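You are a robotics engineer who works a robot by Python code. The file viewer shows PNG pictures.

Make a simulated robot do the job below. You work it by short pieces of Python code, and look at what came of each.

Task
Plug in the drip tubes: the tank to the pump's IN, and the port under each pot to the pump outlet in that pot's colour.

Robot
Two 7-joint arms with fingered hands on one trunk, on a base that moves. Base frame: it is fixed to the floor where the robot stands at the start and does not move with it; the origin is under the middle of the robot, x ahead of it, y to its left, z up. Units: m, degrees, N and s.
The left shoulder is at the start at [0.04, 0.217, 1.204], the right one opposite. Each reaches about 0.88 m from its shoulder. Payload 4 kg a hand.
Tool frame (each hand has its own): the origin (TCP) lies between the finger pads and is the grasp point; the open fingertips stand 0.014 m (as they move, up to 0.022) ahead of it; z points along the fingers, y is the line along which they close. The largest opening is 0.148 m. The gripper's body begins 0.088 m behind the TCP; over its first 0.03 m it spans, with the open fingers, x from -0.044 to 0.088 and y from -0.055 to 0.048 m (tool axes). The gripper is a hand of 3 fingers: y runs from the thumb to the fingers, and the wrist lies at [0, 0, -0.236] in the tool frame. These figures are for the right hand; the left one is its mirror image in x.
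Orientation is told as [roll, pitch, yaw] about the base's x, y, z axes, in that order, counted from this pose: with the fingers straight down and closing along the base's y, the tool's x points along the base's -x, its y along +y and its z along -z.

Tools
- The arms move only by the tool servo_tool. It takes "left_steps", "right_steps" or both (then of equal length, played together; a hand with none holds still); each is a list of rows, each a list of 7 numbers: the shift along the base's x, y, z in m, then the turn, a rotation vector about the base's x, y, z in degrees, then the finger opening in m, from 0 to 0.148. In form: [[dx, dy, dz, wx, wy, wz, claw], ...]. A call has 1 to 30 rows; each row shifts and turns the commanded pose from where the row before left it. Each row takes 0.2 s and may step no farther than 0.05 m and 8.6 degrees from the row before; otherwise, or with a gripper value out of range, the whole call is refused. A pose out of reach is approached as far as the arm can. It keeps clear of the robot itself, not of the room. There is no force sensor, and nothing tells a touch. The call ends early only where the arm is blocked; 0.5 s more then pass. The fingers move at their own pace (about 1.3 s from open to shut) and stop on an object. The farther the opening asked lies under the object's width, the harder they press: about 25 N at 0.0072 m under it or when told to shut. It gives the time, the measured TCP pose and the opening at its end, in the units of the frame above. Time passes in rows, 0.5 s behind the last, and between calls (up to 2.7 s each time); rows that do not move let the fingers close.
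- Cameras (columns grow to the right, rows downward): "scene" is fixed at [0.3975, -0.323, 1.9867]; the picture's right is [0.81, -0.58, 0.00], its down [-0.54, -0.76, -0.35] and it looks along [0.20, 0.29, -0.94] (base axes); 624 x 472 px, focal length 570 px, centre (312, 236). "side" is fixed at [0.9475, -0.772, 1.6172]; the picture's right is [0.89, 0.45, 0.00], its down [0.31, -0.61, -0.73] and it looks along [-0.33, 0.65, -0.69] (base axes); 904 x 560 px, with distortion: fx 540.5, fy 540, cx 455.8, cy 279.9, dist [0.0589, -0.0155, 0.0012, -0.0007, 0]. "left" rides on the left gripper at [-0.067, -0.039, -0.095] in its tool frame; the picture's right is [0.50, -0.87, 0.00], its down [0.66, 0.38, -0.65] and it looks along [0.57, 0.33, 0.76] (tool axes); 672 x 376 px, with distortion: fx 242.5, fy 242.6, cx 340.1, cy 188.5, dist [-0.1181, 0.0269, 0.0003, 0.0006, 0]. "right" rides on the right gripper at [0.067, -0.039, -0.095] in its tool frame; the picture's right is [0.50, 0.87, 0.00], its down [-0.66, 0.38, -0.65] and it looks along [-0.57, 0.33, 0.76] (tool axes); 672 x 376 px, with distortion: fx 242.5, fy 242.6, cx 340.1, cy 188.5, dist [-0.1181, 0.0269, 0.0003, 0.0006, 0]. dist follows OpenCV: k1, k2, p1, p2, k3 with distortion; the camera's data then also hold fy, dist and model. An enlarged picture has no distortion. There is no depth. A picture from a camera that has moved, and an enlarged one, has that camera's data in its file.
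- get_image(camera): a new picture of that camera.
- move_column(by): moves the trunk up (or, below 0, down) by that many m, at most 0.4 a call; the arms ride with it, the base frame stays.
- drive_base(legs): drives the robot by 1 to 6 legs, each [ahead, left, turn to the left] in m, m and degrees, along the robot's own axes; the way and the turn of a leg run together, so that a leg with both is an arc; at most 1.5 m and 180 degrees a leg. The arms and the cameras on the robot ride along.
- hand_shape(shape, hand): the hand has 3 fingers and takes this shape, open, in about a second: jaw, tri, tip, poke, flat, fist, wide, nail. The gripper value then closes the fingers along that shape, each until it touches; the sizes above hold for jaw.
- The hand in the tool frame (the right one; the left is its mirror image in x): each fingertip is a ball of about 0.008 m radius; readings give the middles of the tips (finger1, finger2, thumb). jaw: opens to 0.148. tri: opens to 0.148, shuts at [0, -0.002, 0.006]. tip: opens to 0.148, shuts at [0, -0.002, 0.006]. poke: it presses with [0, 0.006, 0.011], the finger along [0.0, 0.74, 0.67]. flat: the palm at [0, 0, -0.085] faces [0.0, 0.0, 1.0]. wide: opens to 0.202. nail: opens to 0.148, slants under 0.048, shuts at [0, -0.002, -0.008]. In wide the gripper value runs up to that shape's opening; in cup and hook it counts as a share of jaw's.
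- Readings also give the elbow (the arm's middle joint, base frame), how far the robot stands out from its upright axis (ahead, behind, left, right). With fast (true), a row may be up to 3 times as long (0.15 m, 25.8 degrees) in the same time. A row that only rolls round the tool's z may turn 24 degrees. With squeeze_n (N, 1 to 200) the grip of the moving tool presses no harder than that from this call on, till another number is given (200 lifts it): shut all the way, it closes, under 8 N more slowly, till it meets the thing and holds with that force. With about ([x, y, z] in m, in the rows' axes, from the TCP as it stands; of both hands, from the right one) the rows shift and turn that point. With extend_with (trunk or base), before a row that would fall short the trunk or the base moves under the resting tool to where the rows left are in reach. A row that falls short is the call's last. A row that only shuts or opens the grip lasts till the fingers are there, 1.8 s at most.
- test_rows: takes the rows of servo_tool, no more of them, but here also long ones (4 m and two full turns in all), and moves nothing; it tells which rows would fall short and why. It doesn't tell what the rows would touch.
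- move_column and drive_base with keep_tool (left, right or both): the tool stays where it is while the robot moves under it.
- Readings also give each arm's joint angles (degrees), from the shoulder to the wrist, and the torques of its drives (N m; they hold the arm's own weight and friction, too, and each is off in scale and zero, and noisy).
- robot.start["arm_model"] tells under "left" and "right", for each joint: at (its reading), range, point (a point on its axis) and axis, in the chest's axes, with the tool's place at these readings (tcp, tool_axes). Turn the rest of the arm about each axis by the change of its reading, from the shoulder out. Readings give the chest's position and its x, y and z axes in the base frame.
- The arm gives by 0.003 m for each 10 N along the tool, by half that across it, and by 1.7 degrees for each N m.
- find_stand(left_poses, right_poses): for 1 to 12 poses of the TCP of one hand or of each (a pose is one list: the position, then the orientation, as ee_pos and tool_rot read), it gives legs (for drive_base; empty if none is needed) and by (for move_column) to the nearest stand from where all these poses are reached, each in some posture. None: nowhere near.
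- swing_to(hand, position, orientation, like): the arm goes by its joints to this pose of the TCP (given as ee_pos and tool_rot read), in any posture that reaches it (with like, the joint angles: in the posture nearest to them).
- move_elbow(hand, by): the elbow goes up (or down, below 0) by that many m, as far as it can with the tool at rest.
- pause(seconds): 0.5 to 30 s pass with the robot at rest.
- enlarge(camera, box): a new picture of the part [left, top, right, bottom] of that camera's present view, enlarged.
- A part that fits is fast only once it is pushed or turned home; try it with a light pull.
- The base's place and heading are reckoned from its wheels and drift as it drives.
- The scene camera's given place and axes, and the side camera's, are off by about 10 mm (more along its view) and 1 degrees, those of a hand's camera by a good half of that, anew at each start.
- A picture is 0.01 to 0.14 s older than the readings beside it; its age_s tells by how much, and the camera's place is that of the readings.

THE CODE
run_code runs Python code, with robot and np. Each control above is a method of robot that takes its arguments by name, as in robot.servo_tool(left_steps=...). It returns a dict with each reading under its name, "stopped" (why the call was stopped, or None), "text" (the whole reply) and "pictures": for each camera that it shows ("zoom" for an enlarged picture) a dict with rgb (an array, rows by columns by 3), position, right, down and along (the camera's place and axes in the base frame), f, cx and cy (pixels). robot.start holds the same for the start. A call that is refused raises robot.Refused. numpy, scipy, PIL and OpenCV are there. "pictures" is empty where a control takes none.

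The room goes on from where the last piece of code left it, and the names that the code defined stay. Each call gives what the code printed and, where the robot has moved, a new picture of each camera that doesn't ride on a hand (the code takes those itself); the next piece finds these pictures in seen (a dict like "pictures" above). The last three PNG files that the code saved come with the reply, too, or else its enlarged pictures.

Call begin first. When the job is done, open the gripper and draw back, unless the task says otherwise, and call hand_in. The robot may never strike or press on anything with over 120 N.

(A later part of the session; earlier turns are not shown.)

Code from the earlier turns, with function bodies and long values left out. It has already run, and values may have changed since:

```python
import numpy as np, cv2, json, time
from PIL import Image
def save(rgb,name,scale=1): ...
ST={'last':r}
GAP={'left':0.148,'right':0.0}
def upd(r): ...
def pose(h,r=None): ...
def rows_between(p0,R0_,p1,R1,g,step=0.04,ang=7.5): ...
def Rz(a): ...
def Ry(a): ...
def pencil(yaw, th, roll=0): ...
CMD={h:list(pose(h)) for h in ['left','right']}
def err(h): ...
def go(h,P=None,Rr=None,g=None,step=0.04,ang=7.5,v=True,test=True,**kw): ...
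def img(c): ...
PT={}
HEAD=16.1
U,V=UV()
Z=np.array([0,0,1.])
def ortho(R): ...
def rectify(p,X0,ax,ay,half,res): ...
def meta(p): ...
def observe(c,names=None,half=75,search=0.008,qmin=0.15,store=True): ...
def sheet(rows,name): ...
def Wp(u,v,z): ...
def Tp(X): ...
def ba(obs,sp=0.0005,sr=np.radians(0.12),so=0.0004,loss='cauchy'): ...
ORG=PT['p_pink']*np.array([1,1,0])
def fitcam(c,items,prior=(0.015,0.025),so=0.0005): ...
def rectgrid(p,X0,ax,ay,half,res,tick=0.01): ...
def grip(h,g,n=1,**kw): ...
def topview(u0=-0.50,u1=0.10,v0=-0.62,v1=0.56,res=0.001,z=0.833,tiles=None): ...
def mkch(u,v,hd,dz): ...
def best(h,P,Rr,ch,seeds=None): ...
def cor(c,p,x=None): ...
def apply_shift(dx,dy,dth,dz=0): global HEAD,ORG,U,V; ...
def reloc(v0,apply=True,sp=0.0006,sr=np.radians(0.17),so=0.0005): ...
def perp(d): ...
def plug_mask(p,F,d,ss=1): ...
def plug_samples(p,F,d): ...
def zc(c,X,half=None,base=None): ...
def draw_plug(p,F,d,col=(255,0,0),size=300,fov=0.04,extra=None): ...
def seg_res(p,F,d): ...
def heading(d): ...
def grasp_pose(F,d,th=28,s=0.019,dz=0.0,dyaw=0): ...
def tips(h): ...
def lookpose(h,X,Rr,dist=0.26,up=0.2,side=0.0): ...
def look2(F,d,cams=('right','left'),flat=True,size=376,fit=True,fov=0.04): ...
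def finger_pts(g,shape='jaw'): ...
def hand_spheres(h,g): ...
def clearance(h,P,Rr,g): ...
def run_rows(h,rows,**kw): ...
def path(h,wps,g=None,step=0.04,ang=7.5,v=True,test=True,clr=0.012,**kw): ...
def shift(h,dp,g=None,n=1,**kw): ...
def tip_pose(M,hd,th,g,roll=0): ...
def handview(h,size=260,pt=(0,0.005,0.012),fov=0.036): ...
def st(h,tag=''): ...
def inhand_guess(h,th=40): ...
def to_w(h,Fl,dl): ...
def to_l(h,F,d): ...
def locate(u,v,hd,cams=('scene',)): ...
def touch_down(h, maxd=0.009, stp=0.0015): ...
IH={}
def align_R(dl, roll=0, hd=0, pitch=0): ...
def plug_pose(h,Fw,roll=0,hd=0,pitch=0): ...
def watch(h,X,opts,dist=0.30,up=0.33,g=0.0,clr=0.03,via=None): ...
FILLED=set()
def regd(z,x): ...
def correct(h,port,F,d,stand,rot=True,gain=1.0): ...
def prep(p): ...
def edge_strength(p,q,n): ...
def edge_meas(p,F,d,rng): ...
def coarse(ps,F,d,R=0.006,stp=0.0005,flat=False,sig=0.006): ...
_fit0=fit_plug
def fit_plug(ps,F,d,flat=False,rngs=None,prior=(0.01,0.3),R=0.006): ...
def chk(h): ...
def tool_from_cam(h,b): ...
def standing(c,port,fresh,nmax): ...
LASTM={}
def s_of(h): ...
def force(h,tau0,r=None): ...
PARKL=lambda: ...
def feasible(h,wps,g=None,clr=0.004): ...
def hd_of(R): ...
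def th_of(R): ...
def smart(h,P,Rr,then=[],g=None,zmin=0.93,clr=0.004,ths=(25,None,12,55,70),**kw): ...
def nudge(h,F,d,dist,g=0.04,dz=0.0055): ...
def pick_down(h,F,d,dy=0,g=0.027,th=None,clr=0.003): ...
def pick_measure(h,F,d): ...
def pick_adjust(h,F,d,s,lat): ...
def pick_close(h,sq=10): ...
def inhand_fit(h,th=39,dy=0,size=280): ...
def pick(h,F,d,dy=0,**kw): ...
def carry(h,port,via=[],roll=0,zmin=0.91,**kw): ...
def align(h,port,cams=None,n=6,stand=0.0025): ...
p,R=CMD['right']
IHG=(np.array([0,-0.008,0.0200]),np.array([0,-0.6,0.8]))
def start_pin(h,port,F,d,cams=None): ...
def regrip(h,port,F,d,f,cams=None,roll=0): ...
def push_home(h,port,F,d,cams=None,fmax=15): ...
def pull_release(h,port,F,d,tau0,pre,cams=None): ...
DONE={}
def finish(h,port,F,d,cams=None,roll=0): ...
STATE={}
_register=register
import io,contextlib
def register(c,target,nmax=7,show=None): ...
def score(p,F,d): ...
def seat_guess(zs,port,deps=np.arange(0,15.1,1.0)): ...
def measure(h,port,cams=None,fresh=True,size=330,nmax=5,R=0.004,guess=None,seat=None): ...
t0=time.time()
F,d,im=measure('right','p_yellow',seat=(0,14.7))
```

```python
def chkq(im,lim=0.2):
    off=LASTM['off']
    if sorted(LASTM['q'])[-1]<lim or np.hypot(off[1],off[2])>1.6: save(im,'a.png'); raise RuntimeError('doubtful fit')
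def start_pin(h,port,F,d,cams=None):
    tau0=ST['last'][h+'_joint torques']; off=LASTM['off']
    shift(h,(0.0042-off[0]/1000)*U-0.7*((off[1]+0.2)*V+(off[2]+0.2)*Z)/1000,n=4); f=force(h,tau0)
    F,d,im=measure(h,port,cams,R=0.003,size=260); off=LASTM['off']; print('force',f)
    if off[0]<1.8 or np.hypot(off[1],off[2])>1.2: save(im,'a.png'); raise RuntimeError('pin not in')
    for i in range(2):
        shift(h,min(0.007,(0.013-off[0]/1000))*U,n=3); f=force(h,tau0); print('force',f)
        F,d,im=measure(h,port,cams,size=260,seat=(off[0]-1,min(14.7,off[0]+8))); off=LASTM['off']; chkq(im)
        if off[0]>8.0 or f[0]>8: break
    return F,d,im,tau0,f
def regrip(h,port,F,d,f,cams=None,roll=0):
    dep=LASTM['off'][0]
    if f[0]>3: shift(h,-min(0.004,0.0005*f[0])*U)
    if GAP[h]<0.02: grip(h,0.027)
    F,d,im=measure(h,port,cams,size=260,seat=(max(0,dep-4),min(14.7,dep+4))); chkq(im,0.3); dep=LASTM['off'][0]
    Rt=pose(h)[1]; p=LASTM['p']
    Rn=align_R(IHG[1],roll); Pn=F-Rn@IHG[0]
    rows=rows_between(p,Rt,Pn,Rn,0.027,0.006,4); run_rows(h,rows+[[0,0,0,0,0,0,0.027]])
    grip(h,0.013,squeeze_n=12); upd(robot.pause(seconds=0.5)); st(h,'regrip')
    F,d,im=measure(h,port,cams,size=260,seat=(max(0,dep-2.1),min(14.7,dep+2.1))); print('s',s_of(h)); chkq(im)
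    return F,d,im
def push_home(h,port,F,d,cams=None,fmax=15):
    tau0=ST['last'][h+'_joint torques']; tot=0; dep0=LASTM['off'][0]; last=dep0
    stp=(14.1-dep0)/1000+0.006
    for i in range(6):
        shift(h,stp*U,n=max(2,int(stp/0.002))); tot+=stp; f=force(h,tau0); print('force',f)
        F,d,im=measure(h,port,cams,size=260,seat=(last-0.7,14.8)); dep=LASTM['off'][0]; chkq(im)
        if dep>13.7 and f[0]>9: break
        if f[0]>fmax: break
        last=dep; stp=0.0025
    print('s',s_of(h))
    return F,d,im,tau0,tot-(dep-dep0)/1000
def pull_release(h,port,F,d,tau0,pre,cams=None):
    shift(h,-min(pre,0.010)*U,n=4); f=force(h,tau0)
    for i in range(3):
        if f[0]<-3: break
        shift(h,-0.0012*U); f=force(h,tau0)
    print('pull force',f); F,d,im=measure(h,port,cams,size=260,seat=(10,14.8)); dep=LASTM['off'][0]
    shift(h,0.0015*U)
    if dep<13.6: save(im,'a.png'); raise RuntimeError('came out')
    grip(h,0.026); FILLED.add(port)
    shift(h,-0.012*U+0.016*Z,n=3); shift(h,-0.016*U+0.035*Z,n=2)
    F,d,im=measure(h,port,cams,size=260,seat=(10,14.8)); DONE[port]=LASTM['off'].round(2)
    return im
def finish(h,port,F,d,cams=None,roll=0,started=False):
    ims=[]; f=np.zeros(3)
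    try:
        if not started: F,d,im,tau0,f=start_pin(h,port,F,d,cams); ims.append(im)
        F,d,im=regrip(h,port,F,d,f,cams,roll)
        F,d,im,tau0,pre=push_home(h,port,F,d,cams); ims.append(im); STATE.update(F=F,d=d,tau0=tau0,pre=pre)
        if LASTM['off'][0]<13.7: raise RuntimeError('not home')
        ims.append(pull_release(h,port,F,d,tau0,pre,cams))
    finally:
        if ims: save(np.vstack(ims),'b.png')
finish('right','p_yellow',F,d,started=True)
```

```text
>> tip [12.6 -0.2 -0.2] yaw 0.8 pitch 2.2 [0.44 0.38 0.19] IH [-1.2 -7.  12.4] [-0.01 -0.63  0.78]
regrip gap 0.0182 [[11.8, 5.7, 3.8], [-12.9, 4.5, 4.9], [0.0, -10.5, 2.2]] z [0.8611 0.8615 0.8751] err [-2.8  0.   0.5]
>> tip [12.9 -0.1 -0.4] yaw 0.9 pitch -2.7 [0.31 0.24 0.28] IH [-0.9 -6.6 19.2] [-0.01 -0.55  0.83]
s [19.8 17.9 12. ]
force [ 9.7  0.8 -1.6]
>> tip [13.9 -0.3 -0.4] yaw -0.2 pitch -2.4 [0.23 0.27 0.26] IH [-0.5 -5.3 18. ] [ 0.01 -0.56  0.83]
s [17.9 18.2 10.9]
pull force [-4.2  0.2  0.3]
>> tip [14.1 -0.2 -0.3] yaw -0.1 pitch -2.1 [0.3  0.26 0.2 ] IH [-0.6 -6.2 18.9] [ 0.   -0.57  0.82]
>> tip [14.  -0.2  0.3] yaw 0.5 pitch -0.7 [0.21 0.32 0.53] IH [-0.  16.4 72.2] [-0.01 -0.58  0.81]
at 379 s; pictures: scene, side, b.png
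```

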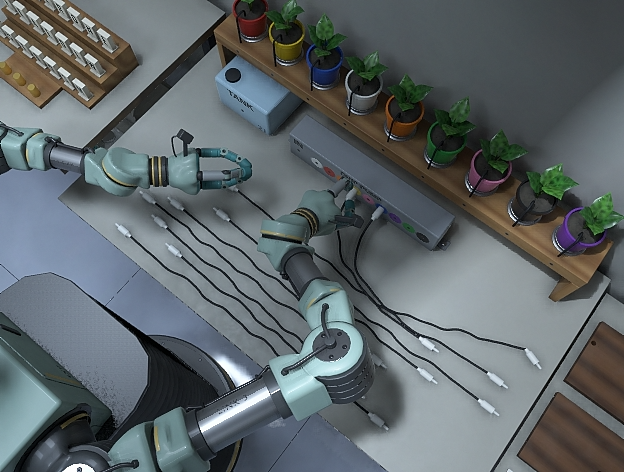

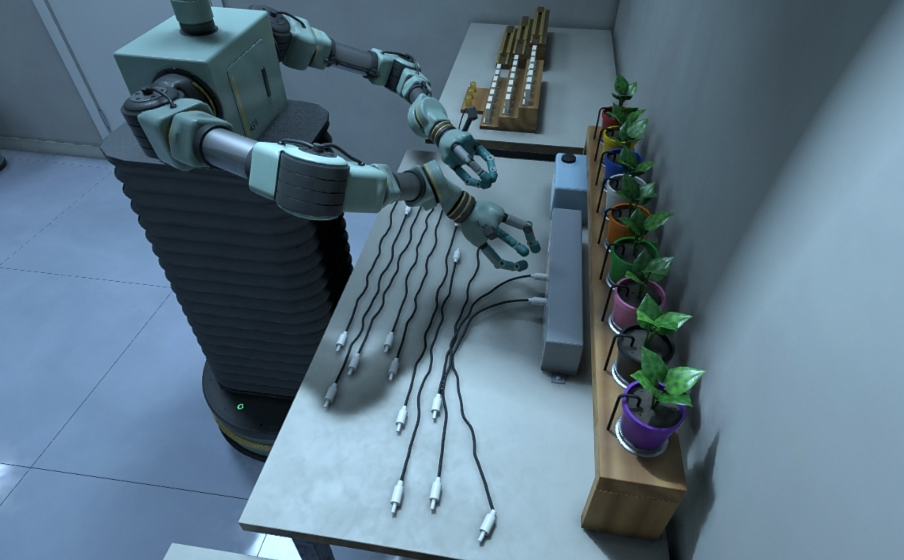

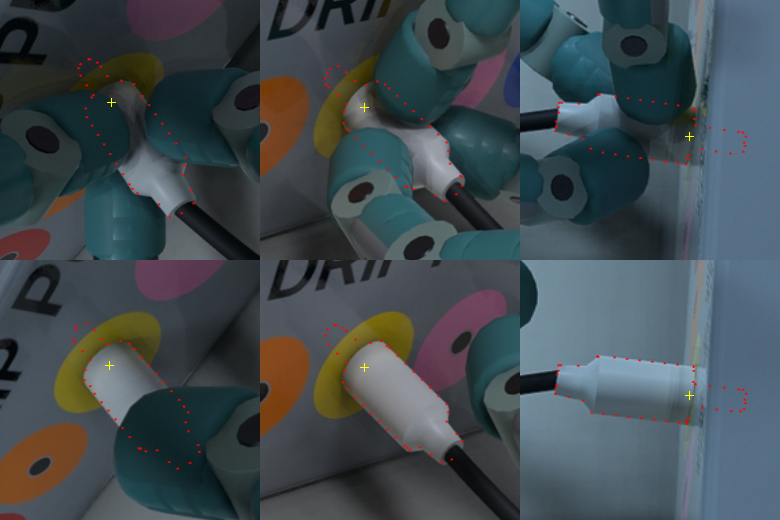

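```python
def clearview():
    go('left',*PARKL(),g=0.0,v=False)
    p,R=CMD['right']; go('right',np.r_[p[:2],max(p[2],1.0)]-0.03*U,None,v=False)
    smart('right',Wp(-0.03,-0.25,1.12),pencil(HEAD,25),v=False,ths=(None,25))
clearview(); save(topview(),'a.png')
```

```text
at 385 s; pictures: scene, side, a.png
```

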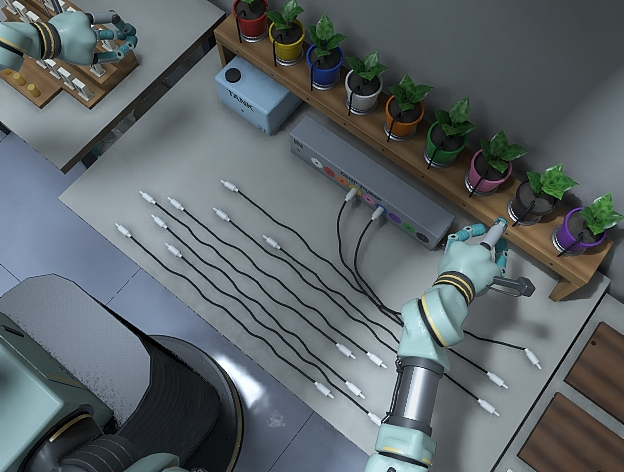

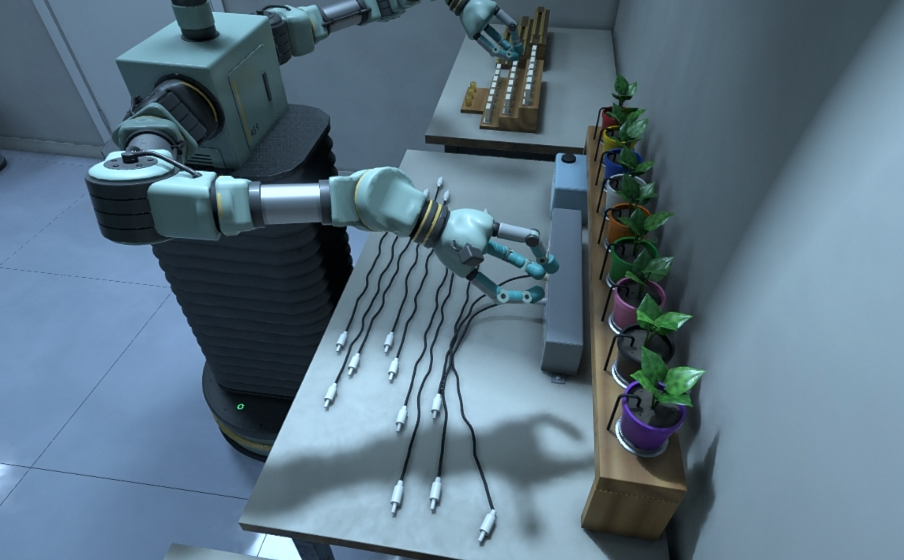

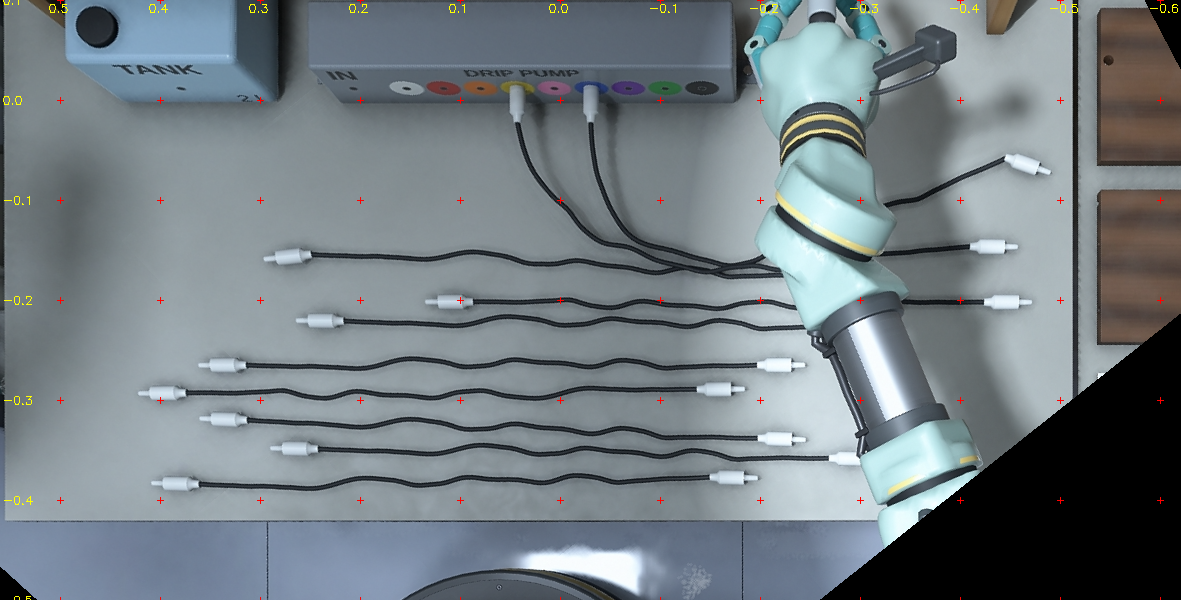

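```python
F,d,im=locate(-0.157,0.284,94)
go('right',Wp(-0.12,-0.05,1.02),pencil(HEAD+15,25),v=False)
print(pick('right',F,d,dy=2))
```

```text
plug [-0.1561  0.2838  0.828 ] hd 96.1 [0.6]
right at [-0.1547  0.266   0.8464] err [-2.2  2.1  0.6] [-0.  -0.   0.1] q [  92   10 -129   60  -19   52 -109]
ez [1.4 0.8 0.4 2.1 3.1]
s 19.2 lat 0.7 dyaw 2.3 q [0.22] tipz [0.8294 0.8287]
s 21.3 lat -1.6 dyaw 1.8 q [0.25] tipz [0.8282 0.8279]
shut gap 0.0194 [[12.2, 4.0, 4.0], [-13.2, 3.9, 3.7], [0.2, -11.3, 2.8]] z [0.829  0.8292 0.8411] err [-1.8  1.4  0.7]
up gap 0.0188 [[13.2, 4.5, 4.0], [-11.9, 5.3, 3.3], [0.2, -11.3, 2.8]] z [0.8603 0.8602 0.8728] err [-1.7  0.6  0.4]
inhand [ 0.6 -9.  17.4] yaw -0.2 th 42.3 [0.55] s [19.  20.   9.2]
True
at 401 s; pictures: scene, side, a.png
```

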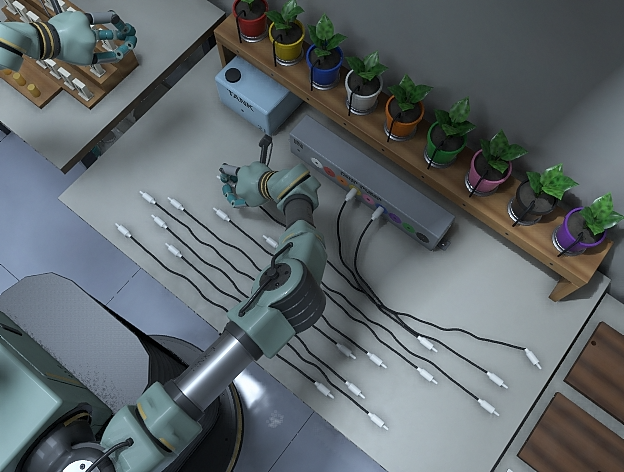

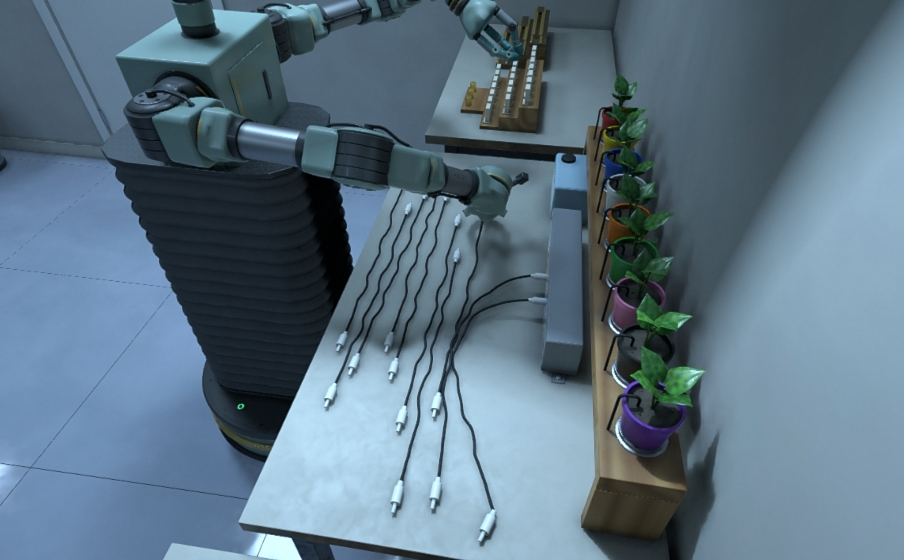

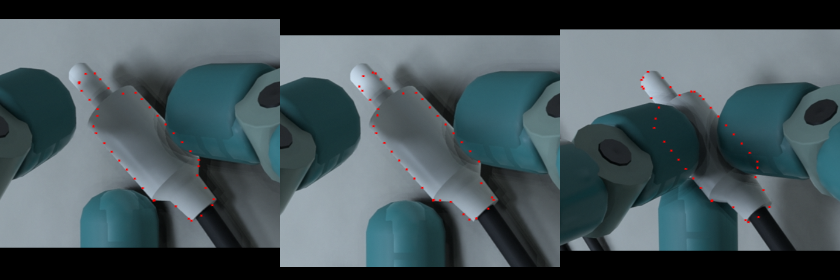

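```python
def plug_in(h,port,via=None,opts=None,dist=0.38,roll=0,cams=None,**kw):
    p,R=CMD[h]; o='left' if h=='right' else 'right'
    carry(h,port,via=via if via is not None else [(p+0.025*Z,R)],roll=roll,**kw)
    sg=1 if h=='right' else -1
    if cams is None or o in cams:
        if not watch(o,PT[port],opts or [(-55*sg,15,40*sg),(-45*sg,15,40*sg),(-40*sg,20,25*sg)],dist=dist): raise RuntimeError('no watch pose')
    F,d,im=align(h,port,cams); save(im,'a.png')
    finish(h,port,F,d,cams,roll)
plug_in('right','p_red')
```

```text
right at [-0.0404  0.1091  0.8648] err [-2.1  0.9 -1.2] [ 0.   0.3 -0.3] q [  96   16 -126   88   56  -61  -59]
 gap 0.0181 [[12.7, 2.5, 3.7], [-13.4, 3.8, 4.3], [0.3, -10.1, 2.0]] z [0.8604 0.8591 0.8709] err [-2.1  0.9 -1.2]
try -55 15 40 [-0.145  0.289  0.972] cam [-0.187  0.259  0.206] 0.097 table2
left at [-0.145   0.2861  0.9704] err [ 0.8 -2.5 -1.1] [-0.2 -0.2 -0.1] q [  61   50  -77  113   15  -21 -155]
>> tip [-7.  2. -5.] yaw -0.1 pitch -2.2 [0.36 0.35 0.38] IH [-0.2 -8.3 19.9] [-0.   -0.65  0.76]
>> tip [-2.9  0.4  0.5] yaw 0.2 pitch 0.3 [0.35 0.37 0.34] IH [-0.2 -8.3 19.9] [-0.   -0.65  0.76]
>> tip [-2.3  0.3  0.4] yaw 0.3 pitch 0.3 [0.38 0.38 0.37] IH [-0.3 -8.1 20.1] [-0.   -0.65  0.76]
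>> tip [-2.5  0.1  0. ] yaw -0.4 pitch 0.4 [0.36 0.35 0.32] IH [-0.1 -8.  19.8] [ 0.01 -0.65  0.76]
>> tip [ 3.2 -0.2 -0. ] yaw 1.4 pitch -0.9 [0.27 0.34 0.38] IH [-0.7 -7.3 20. ] [-0.02 -0.63  0.78]
force [ 2.8  0.1 -0.6]
force [ 6.6  0.5 -0.9]
>> tip [ 8.3 -0.1 -0.1] yaw 1.2 pitch -1.3 [0.28 0.27 0.31] IH [-0.7 -7.1 19.8] [-0.02 -0.63  0.78]
>> tip [ 8.6 -0.4  0.2] yaw -0.3 pitch 1.0 [0.29 0.39 0.37] IH [-0.1 -8.  20.5] [ 0.01 -0.66  0.75]
regrip gap 0.0157 [[11.7, 5.9, 4.6], [-13.0, 6.8, 5.6], [-0.2, -11.0, 4.5]] z [0.8607 0.8594 0.8742] err [-1.4  1.7  1.1]
>> tip [ 8.7 -0.7  0.2] yaw -3.5 pitch -0.8 [0.31 0.16 0.3 ] IH [-1.  -8.3 19.6] [ 0.06 -0.59  0.81]
s [19.7 20.9 10.5]
force [ 9.8  0.1 -1. ]
>> tip [13.8 -0.2 -0.4] yaw -1.0 pitch -1.5 [0.26 0.29 0.18] IH [-1.2 -6.8 17.8] [ 0.02 -0.59  0.81]
s [18.2 19.3  9.9]
pull force [-4.8 -0.6  2.4]
>> tip [14.1 -0.3 -0.6] yaw -0.9 pitch -2.4 [0.25 0.31 0.19] IH [-1.3 -7.6 19.2] [ 0.01 -0.57  0.82]
>> tip [14.  -0.3  0.1] yaw -0.6 pitch -1.1 [0.19 0.34 0.59] IH [-1.6 15.6 72.2] [ 0.01 -0.59  0.81]
at 426 s; pictures: scene, side, a.png, b.png
```

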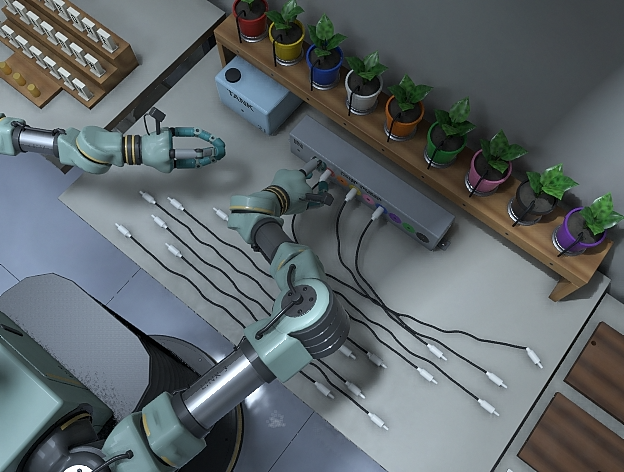

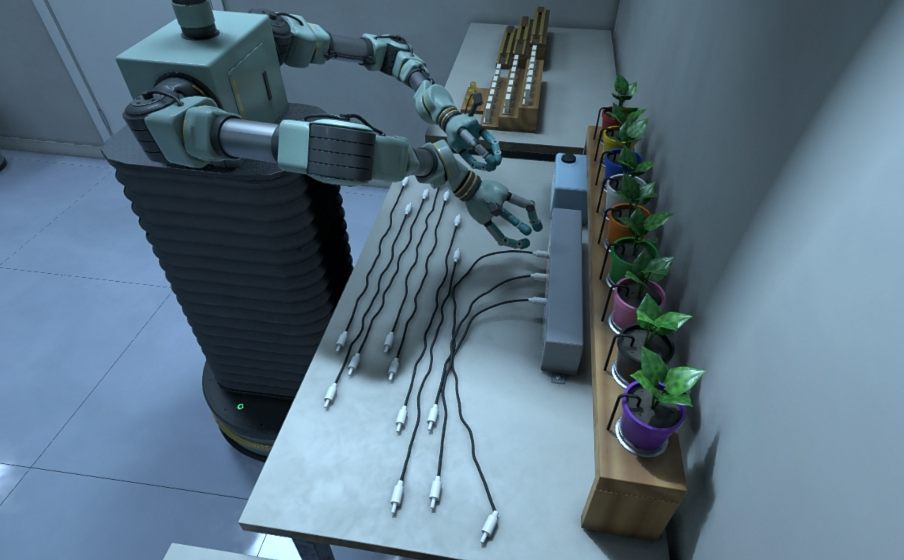

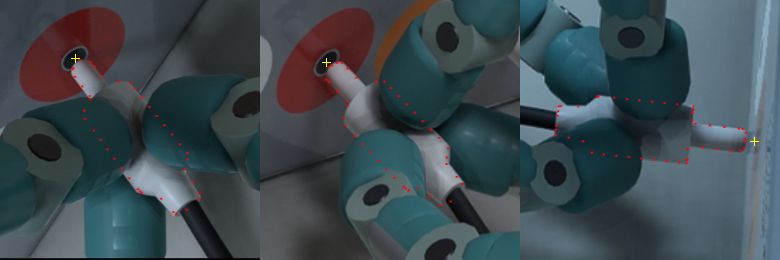

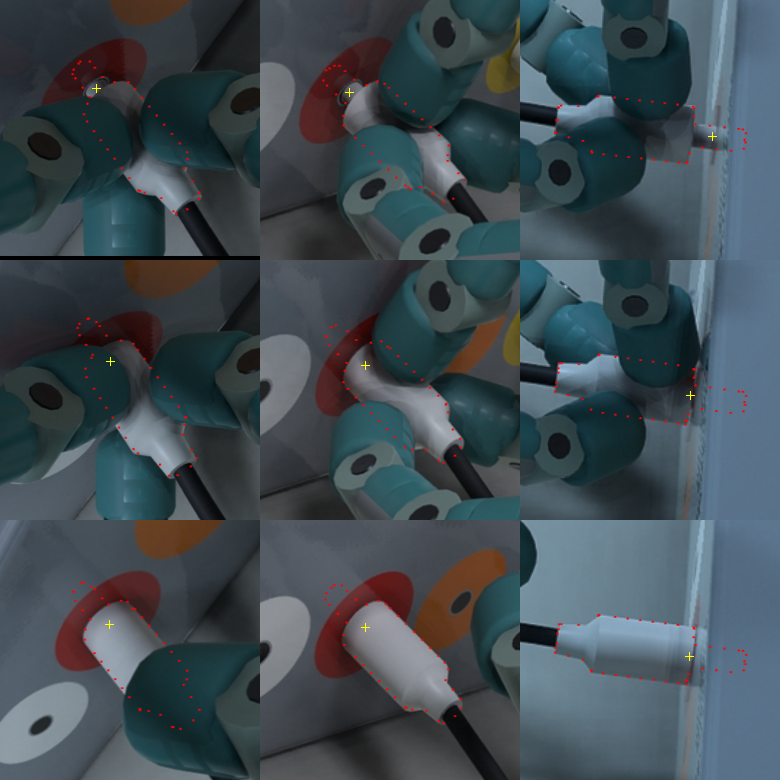

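```python
def topzoom(u,v,half=0.11,res=0.0004,z=0.826):
    X=Wp(u,v,z); t=zc('scene',X,min(300,max(52,half*570/1.15*1.7)))
    im=rectify(t,X,-V,-U,half,res)[0].copy(); n=im.shape[0]//2
    for dv in np.arange(np.ceil((v-half)*20),(v+half)*20)/20:
        c=int(n-(dv-v)/res); cv2.putText(im,'%.2f'%dv,(c-14,12),0,0.4,(255,255,0))
        for du in np.arange(np.ceil((u-half)*20),(u+half)*20)/20:
            r_=int(n-(du-u)/res); cv2.drawMarker(im,(c,r_),(255,0,0),cv2.MARKER_CROSS,7); cv2.putText(im,'%.2f'%du,(2,r_+4),0,0.4,(255,255,0))
    return im
def clearview():
    go('left',*PARKL(),g=0.0,v=False)
    p,R=CMD['right']; go('right',np.r_[p[:2],max(p[2],1.0)]-0.03*U,None,v=False)
    smart('right',Wp(-0.27,-0.55,1.08),pencil(HEAD-25,25),v=False,ths=(None,25))
clearview(); save(topview(u0=-0.45,u1=0.05),'a.png'); save(np.hstack([topzoom(-0.18,0.1),topzoom(-0.17,-0.2)]),'b.png')
```

```text
at 435 s; pictures: scene, side, a.png, b.png
```

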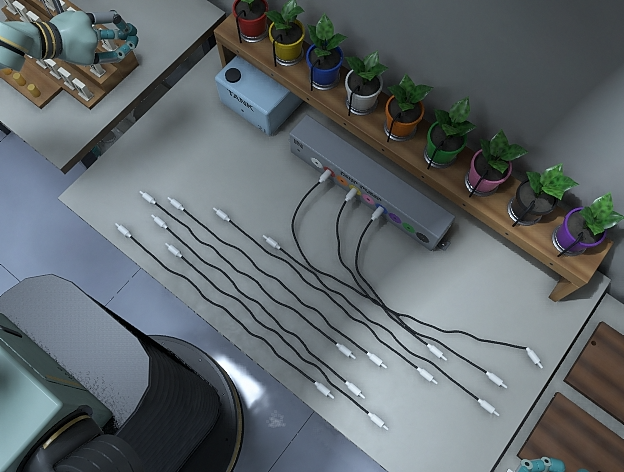

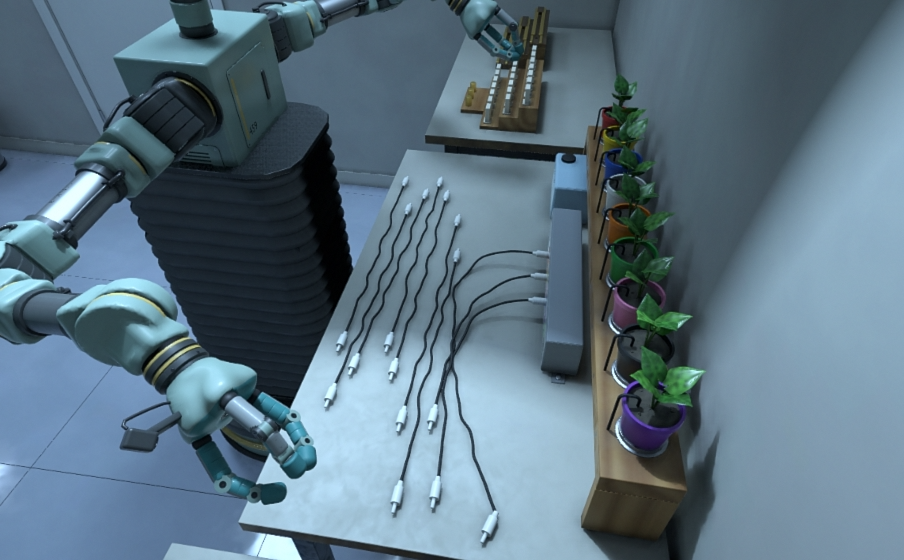

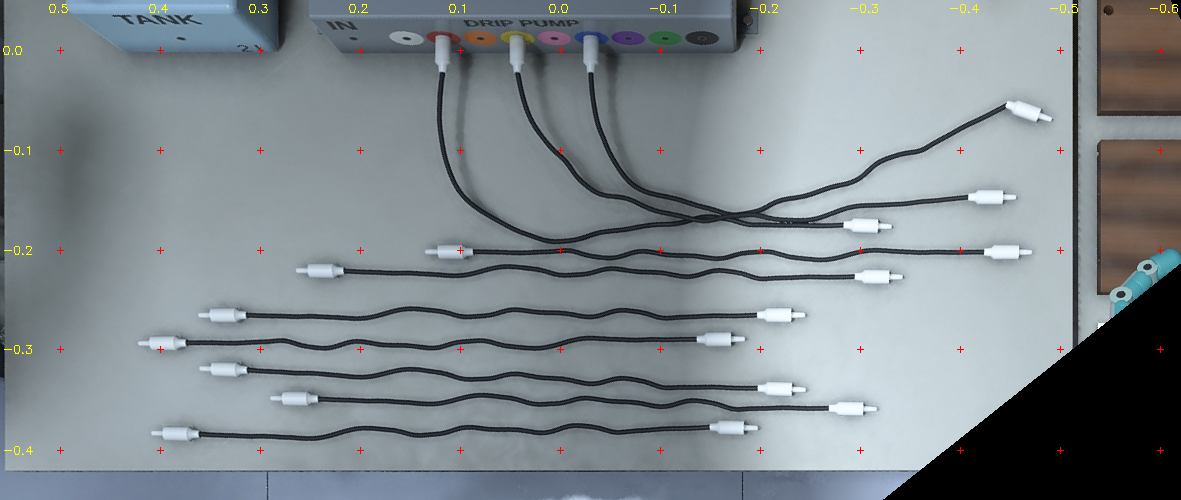

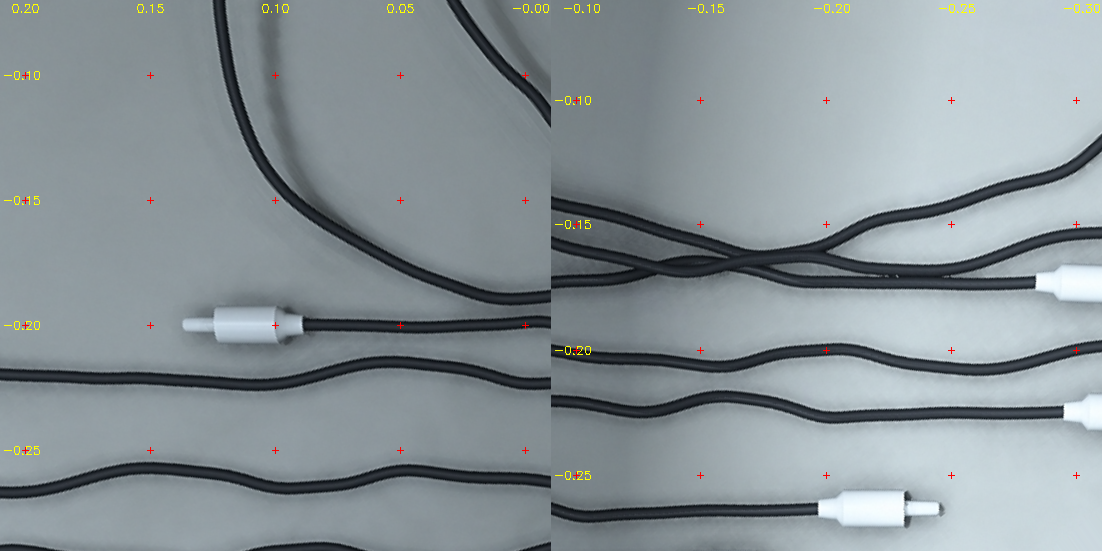

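```python
F,d,im=locate(-0.220,0.251,90)
smart('right',Wp(-0.14,-0.05,1.02),pencil(HEAD+15,25),v=False,ths=(None,25))
ok=pick('right',F,d,dy=2); print(ok)
if ok and ST['last']['right_finger_gap']>0.016:
    Image.open('a.png').save('c.png'); plug_in('right','p_IN')
```

```text
plug [-0.219   0.2513  0.828 ] hd 89.4 [0.46]
right at [-0.2181  0.2301  0.8443] err [-0.6  0.  -1.5] [-0.1  0.1 -0.2] q [  98   20 -135   89   -6   25 -105]
ez [-0.5 -0.6  0.4  1.7  2.8]
s 21.0 lat -0.3 dyaw -2.3 q [0.45] tipz [0.8289 0.8292]
shut gap 0.0219 [[12.2, 3.9, 2.8], [-13.4, 4.9, 3.2], [0.4, -11.4, 2.6]] z [0.8303 0.8294 0.8418] err [-1.4  0.1  1.2]
up gap 0.0207 [[11.8, 5.0, 2.7], [-13.4, 5.2, 3.0], [0.4, -11.4, 2.6]] z [0.8601 0.8597 0.8723] err [-1.5 -0.2 -0.3]
inhand [-0.1 -8.4 17.3] yaw 1.2 th 40.6 [0.56] s [19.6 20.   9.2]
True
right at [-0.0401  0.1964  0.8667] err [-2.4  1.1 -0.8] [-0.   0.1 -0.1] q [  94    6 -124   81   58  -65  -57]
 gap 0.0204 [[11.2, 4.0, 3.6], [-11.9, 5.2, 2.7], [-0.1, -10.1, 1.9]] z [0.8613 0.861  0.8731] err [-2.4  1.1 -0.8]
try -55 15 40 [-0.145  0.377  0.971] cam [-0.187  0.259  0.206] 0.015 table2
try -45 15 40 [-0.174  0.349  0.971] cam [-0.229  0.223  0.206] 0.069 table2
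left at [-0.1753  0.3456  0.9699] err [-0.1 -3.4 -1.5] [-0.3 -0.3  0.2] q [  56   58  -76  124    2  -34 -135]
>> tip [-8.4  3.6 -1.7] yaw 3.4 pitch -0.2 [0.39 0.36 0.35] IH [-1.7 -7.9 19.3] [-0.04 -0.65  0.76]
>> tip [-2.6  1.3 -1. ] yaw 1.3 pitch -0.1 [0.33 0.35 0.37] IH [-1.8 -8.2 19.3] [-0.05 -0.65  0.76]
>> tip [-1.3 -0.3  1.2] yaw -0.3 pitch 0.5 [0.38 0.34 0.42] IH [-2.  -8.2 19.3] [-0.05 -0.65  0.76]
>> tip [-2.7 -0.8  0. ] yaw -0.6 pitch 0.8 [0.38 0.35 0.46] IH [-1.9 -8.  19.3] [-0.05 -0.65  0.75]
>> tip [-2.8  0.  -0.8] yaw -0.1 pitch 0.1 [0.36 0.35 0.38] IH [-2.  -8.1 19.3] [-0.05 -0.66  0.75]
>> tip [-2.2 -0.2 -0.1] yaw 0.2 pitch -0.4 [0.37 0.33 0.34] IH [-2.  -8.2 19.3] [-0.05 -0.65  0.76]
>> tip [ 3.3 -0.2 -0. ] yaw 0.2 pitch -0.4 [0.28 0.26 0.29] IH [-1.9 -7.9 19.2] [-0.05 -0.65  0.76]
force [ 1.3  0.3 -0.3]
force [ 6.6  1.9 -1.1]
>> tip [ 8.   0.  -0.3] yaw 0.4 pitch -1.5 [0.24 0.22 0.3 ] IH [-1.8 -6.8 19.1] [-0.06 -0.64  0.77]
force [ 7.   2.  -0.8]
>> tip [ 9.1 -0.2  0.1] yaw -1.8 pitch 2.0 [0.23 0.2  0.27] IH [-0.9 -3.8 16.9] [-0.02 -0.68  0.73]
>> tip [ 9.  -0.1 -0.2] yaw 0.3 pitch 2.0 [0.38 0.39 0.37] IH [-0.9 -6.5 18.4] [-0.05 -0.68  0.73]
regrip gap 0.0159 [[12.7, 5.1, 4.5], [-13.0, 6.5, 4.7], [-0.2, -11.1, 3.3]] z [0.8608 0.8596 0.8745] err [-3.   0.1 -0.8]
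>> tip [ 8.8 -0.1 -0.2] yaw 0.5 pitch -1.8 [0.34 0.27 0.34] IH [-0.3 -7.3 18.8] [-0.01 -0.57  0.82]
s [19.  19.4 10.5]
force [11.   2.1 -1.3]
>> tip [13.8 -0.1 -0.3] yaw -0.2 pitch -1.0 [0.31 0.3  0.22] IH [ 0.2 -5.7 17.4] [ 0.   -0.59  0.81]
s [17.6 18.   8.3]
pull force [-5.4 -1.9  1.9]
>> tip [13.9 -0.2 -0.3] yaw 0.6 pitch -1.6 [0.34 0.31 0.18] IH [-0.5 -6.8 18.9] [-0.01 -0.58  0.82]
>> tip [14.  -0.2  0.4] yaw 0.2 pitch -0.0 [0.18 0.36 0.39] IH [-1.1 17.6 70.9] [-0.  -0.6  0.8]
at 486 s; pictures: scene, side, c.png, a.png, b.png
```

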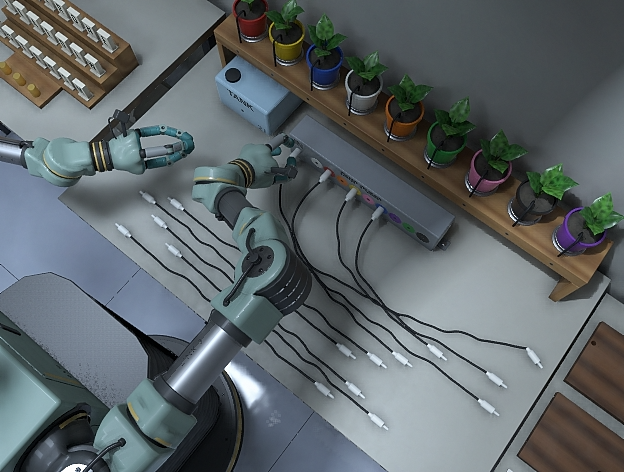

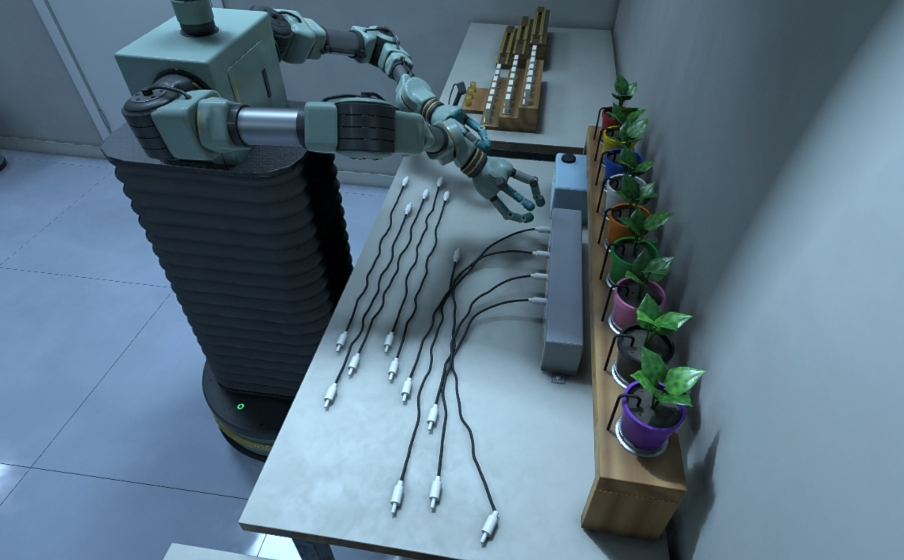

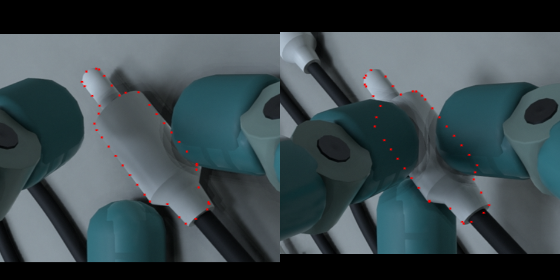

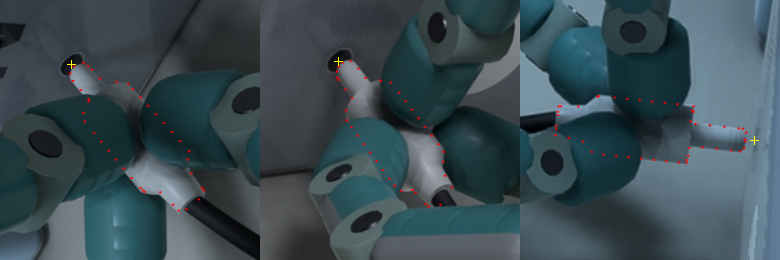

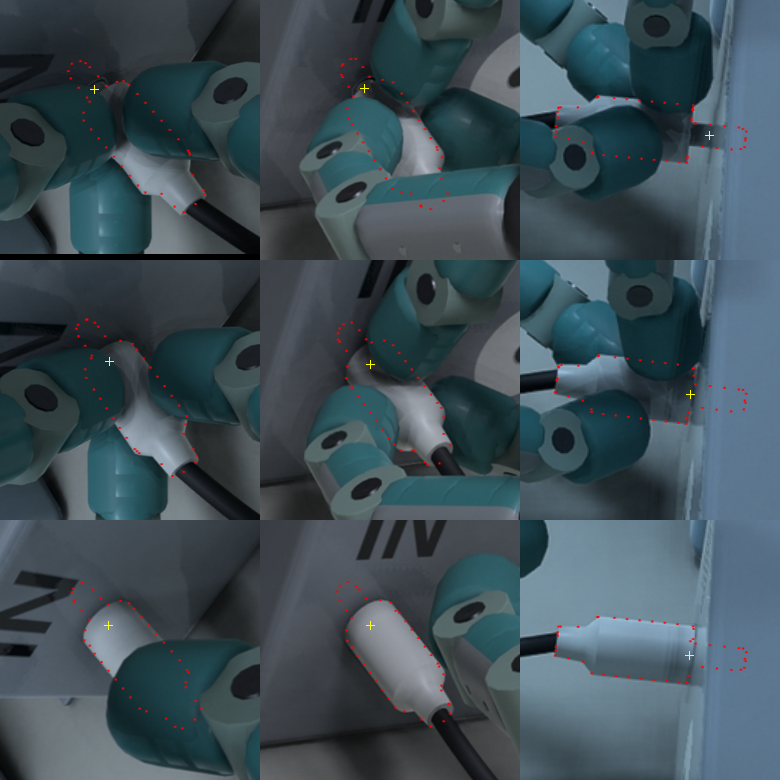

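```python
IHG=(np.array([0,-0.0086,0.0208]),np.array([0,-0.6,0.8]))
def start_pin(h,port,F,d,cams=None):
    tau0=ST['last'][h+'_joint torques']; off=LASTM['off']
    shift(h,(0.0042-off[0]/1000)*U-0.7*((off[1]+0.2)*V+(off[2]+0.2)*Z)/1000,n=4); f=force(h,tau0)
    F,d,im=measure(h,port,cams,R=0.003,size=260); off=LASTM['off']; print('force',f)
    if off[0]<1.8 or np.hypot(off[1],off[2])>1.2: save(im,'a.png'); raise RuntimeError('pin not in')
    for i in range(2):
        shift(h,(0.007 if i==0 else 0.004)*U,n=3); f=force(h,tau0); print('force',f)
        F,d,im=measure(h,port,cams,size=260,seat=(off[0]-1,min(14.7,off[0]+8))); off=LASTM['off']; chkq(im)
        if off[0]>6.8 or f[0]>8: break
    return F,d,im,tau0,f
def align(h,port,cams=None,n=7,stand=0.0025):
    ims=[]
    for i in range(n):
        F,d,im=measure(h,port,cams,R=0.005 if i==0 else 0.003,size=260); ims.append(im); off=LASTM['off']; q=LASTM['q']
        if sorted(q)[-2]<0.2 or (i and np.hypot(off[1],off[2])>3.5): save(np.vstack(ims[-2:]),'a.png'); raise RuntimeError('doubtful fit')
        if np.hypot(off[1]+0.15,off[2]+0.15)<0.6 and off[0]>-4 and np.linalg.norm(np.cross(d,U))<0.045: break
        correct(h,port,F,d,stand,gain=1.0 if i==0 else 0.75)
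    else: save(np.vstack(ims[-2:]),'a.png'); raise RuntimeError('not aligned')
    return F,d,im
clearview(); save(np.hstack([topzoom(-0.18,0.1),topzoom(-0.2,-0.13)]),'b.png')
```

```text
at 495 s; pictures: scene, side, b.png
```

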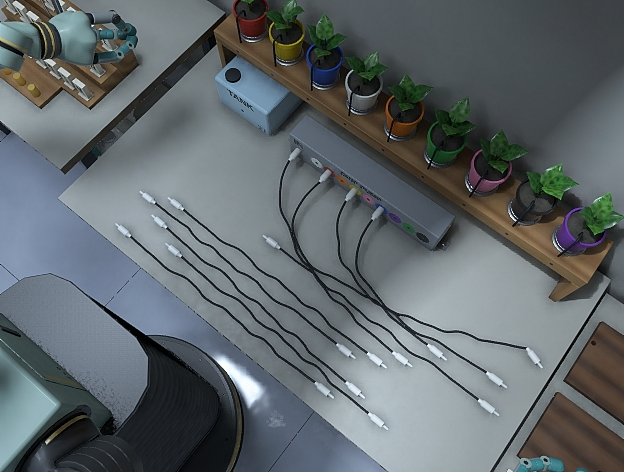

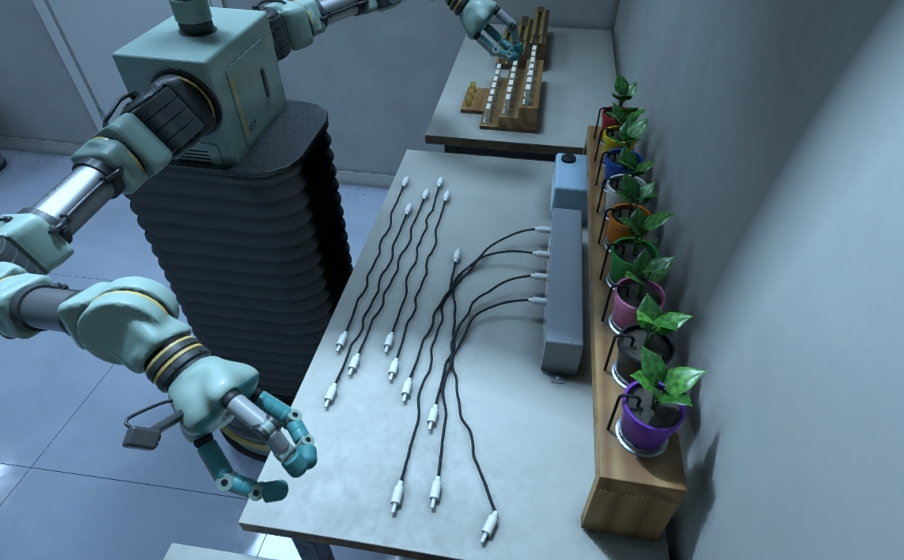

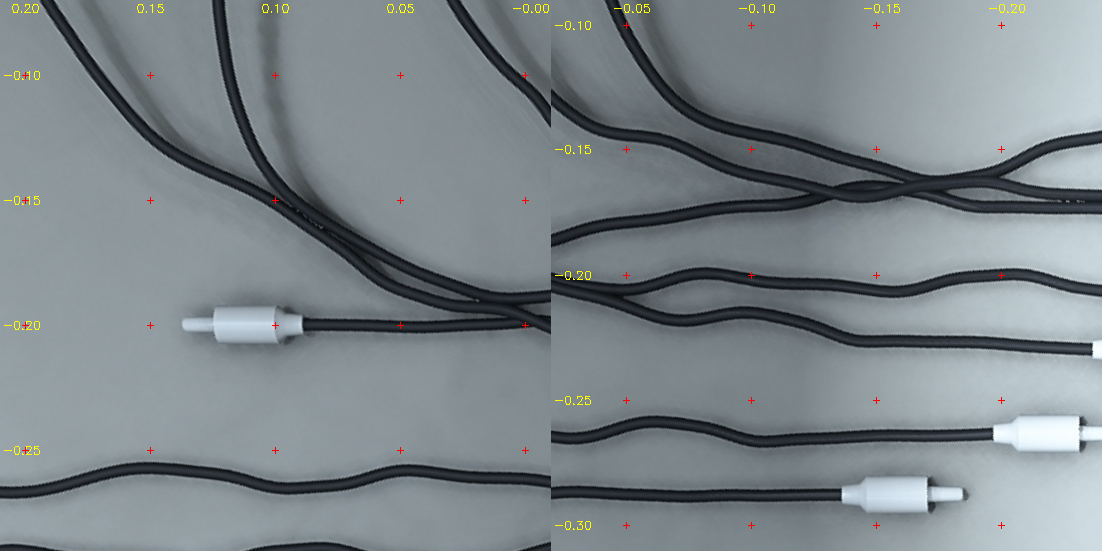

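```python
F,d,im=locate(-0.2,0.123,90)
smart('right',Wp(-0.14,-0.05,1.02),pencil(HEAD+15,25),v=False,ths=(None,25))
ok=pick('right',F,d,dy=-4); print(ok)
if ok and ST['last']['right_finger_gap']>0.016:
    Image.open('a.png').save('c.png'); p,R=CMD['right']
    plug_in('right','p_white',via=[(p+0.02*Z+0.06*V,R),(p+0.02*Z+0.12*V+0.02*U,R)])
```

```text
plug [-0.2     0.1219  0.828 ] hd 89.8 [0.6]
right at [-0.2006  0.1044  0.8451] err [-1.6  3.1 -0.7] [-0.1  0.4 -0.1] q [  96   37 -131   89  -23   34 -102]
ez [-0.3 -1.5  0.1  2. ]
s 20.7 lat -0.5 dyaw 2.9 q [0.38] tipz [0.8287 0.8285]
shut gap 0.0159 [[13.6, 4.1, 3.9], [-13.6, 3.8, 3.3], [-0.4, -10.4, 2.9]] z [0.8297 0.8304 0.8412] err [-0.5 -0.3 -0. ]
up gap 0.0136 [[14.6, 6.1, 5.2], [-14.0, 6.5, 5.8], [0.4, -11.7, 5.4]] z [0.8578 0.8573 0.871 ] err [-1.4  3.4 -1.5]
inhand [ 2.3 -5.  20.6] yaw -1.1 th 38.6 [0.1] s [19.2 18.4  7.7]
False
at 512 s; pictures: scene, side, a.png
```

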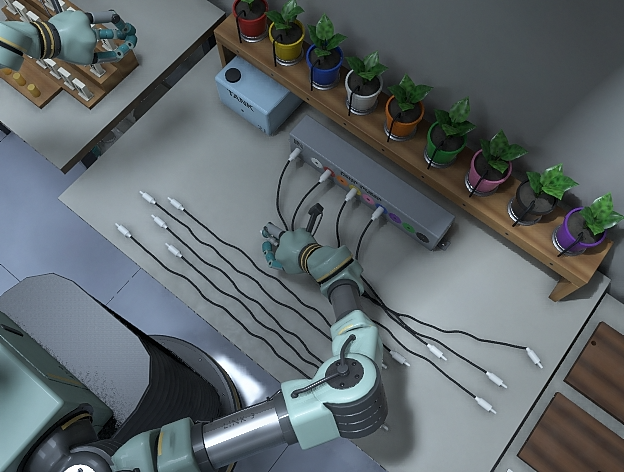

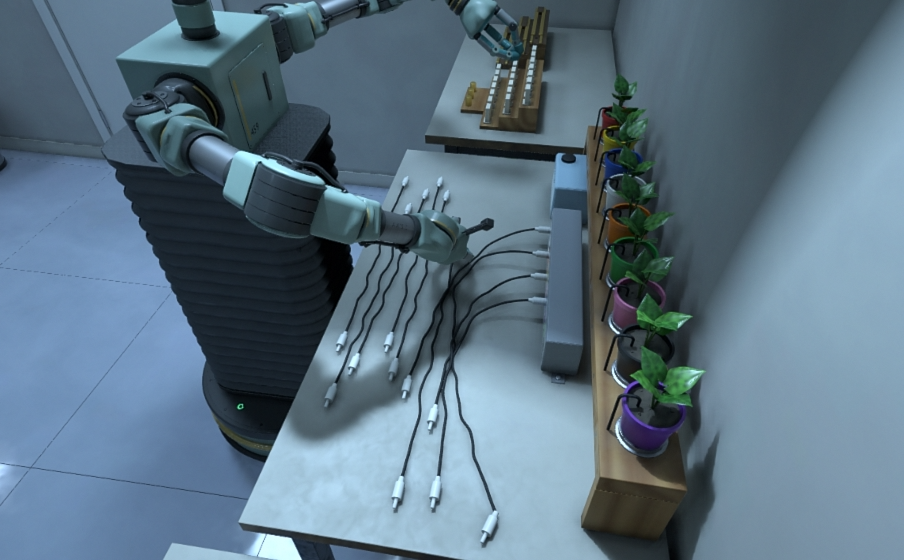

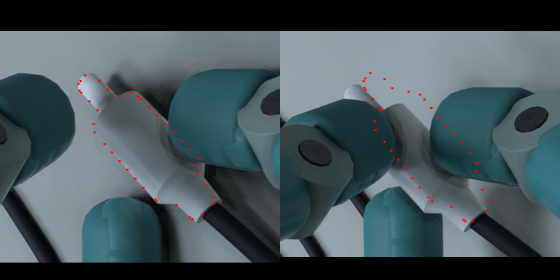

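```python
def inhand_fit(h,th=39,dy=0,size=280):
    best=None; b=cor(h,img(h)); p,R=tool_from_cam(h,b); z=None
    for dth,dyy in [(0,0),(0,-5),(0,5),(6,0),(-6,0)]:
        Fl,dl=inhand_guess(h,th+dth); Fl=Fl+0.002*dl; dl=dl+np.array([-np.radians(dy*0.5+dyy),0,0]); dl/=np.linalg.norm(dl)
        F,d=p+R@Fl,R@dl; z=z or zc(h,F-0.008*d,90,b)
        F,d,q=fit_plug([z],F,d,prior=(0.001,0.06),R=0.005)
        if best is None or q[0]>best[2][0]: best=(F,d,q)
        if q[0]>0.42: break
    F,d,q=best; Fl,dl=R.T@(F-p),R.T@d; IH[h]=(Fl,dl)
    print('inhand',(Fl*1000).round(1),'yaw %.1f th %.1f'%(np.degrees(np.arcsin(dl[0])),np.degrees(np.arctan2(-dl[1],dl[2]))),q,'s',s_of(h))
    return draw_plug(z,F,d,size=size,fov=0.036),q[0]
im0,q=inhand_fit('right',39,4)
grip('right',0.010,squeeze_n=10); upd(robot.pause(seconds=0.6)); st('right')
im,q=inhand_fit('right',39,4); save(np.hstack([im0,im]),'a.png')
```

```text
inhand [-1.3 -7.5 17.6] yaw -1.9 th 50.9 [0.5] s [18.8 17.8  4.4]
 gap 0.0129 [[12.9, 5.3, 5.2], [-13.1, 4.8, 5.8], [-0.4, -9.3, 3.3]] z [0.8582 0.8583 0.8704] err [-1.2  3.3 -1.7]
inhand [-0.4 -7.3 18.5] yaw -1.1 th 44.6 [0.48] s [18.6 17.3  9.4]
at 514 s; pictures: scene, side, a.png
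```

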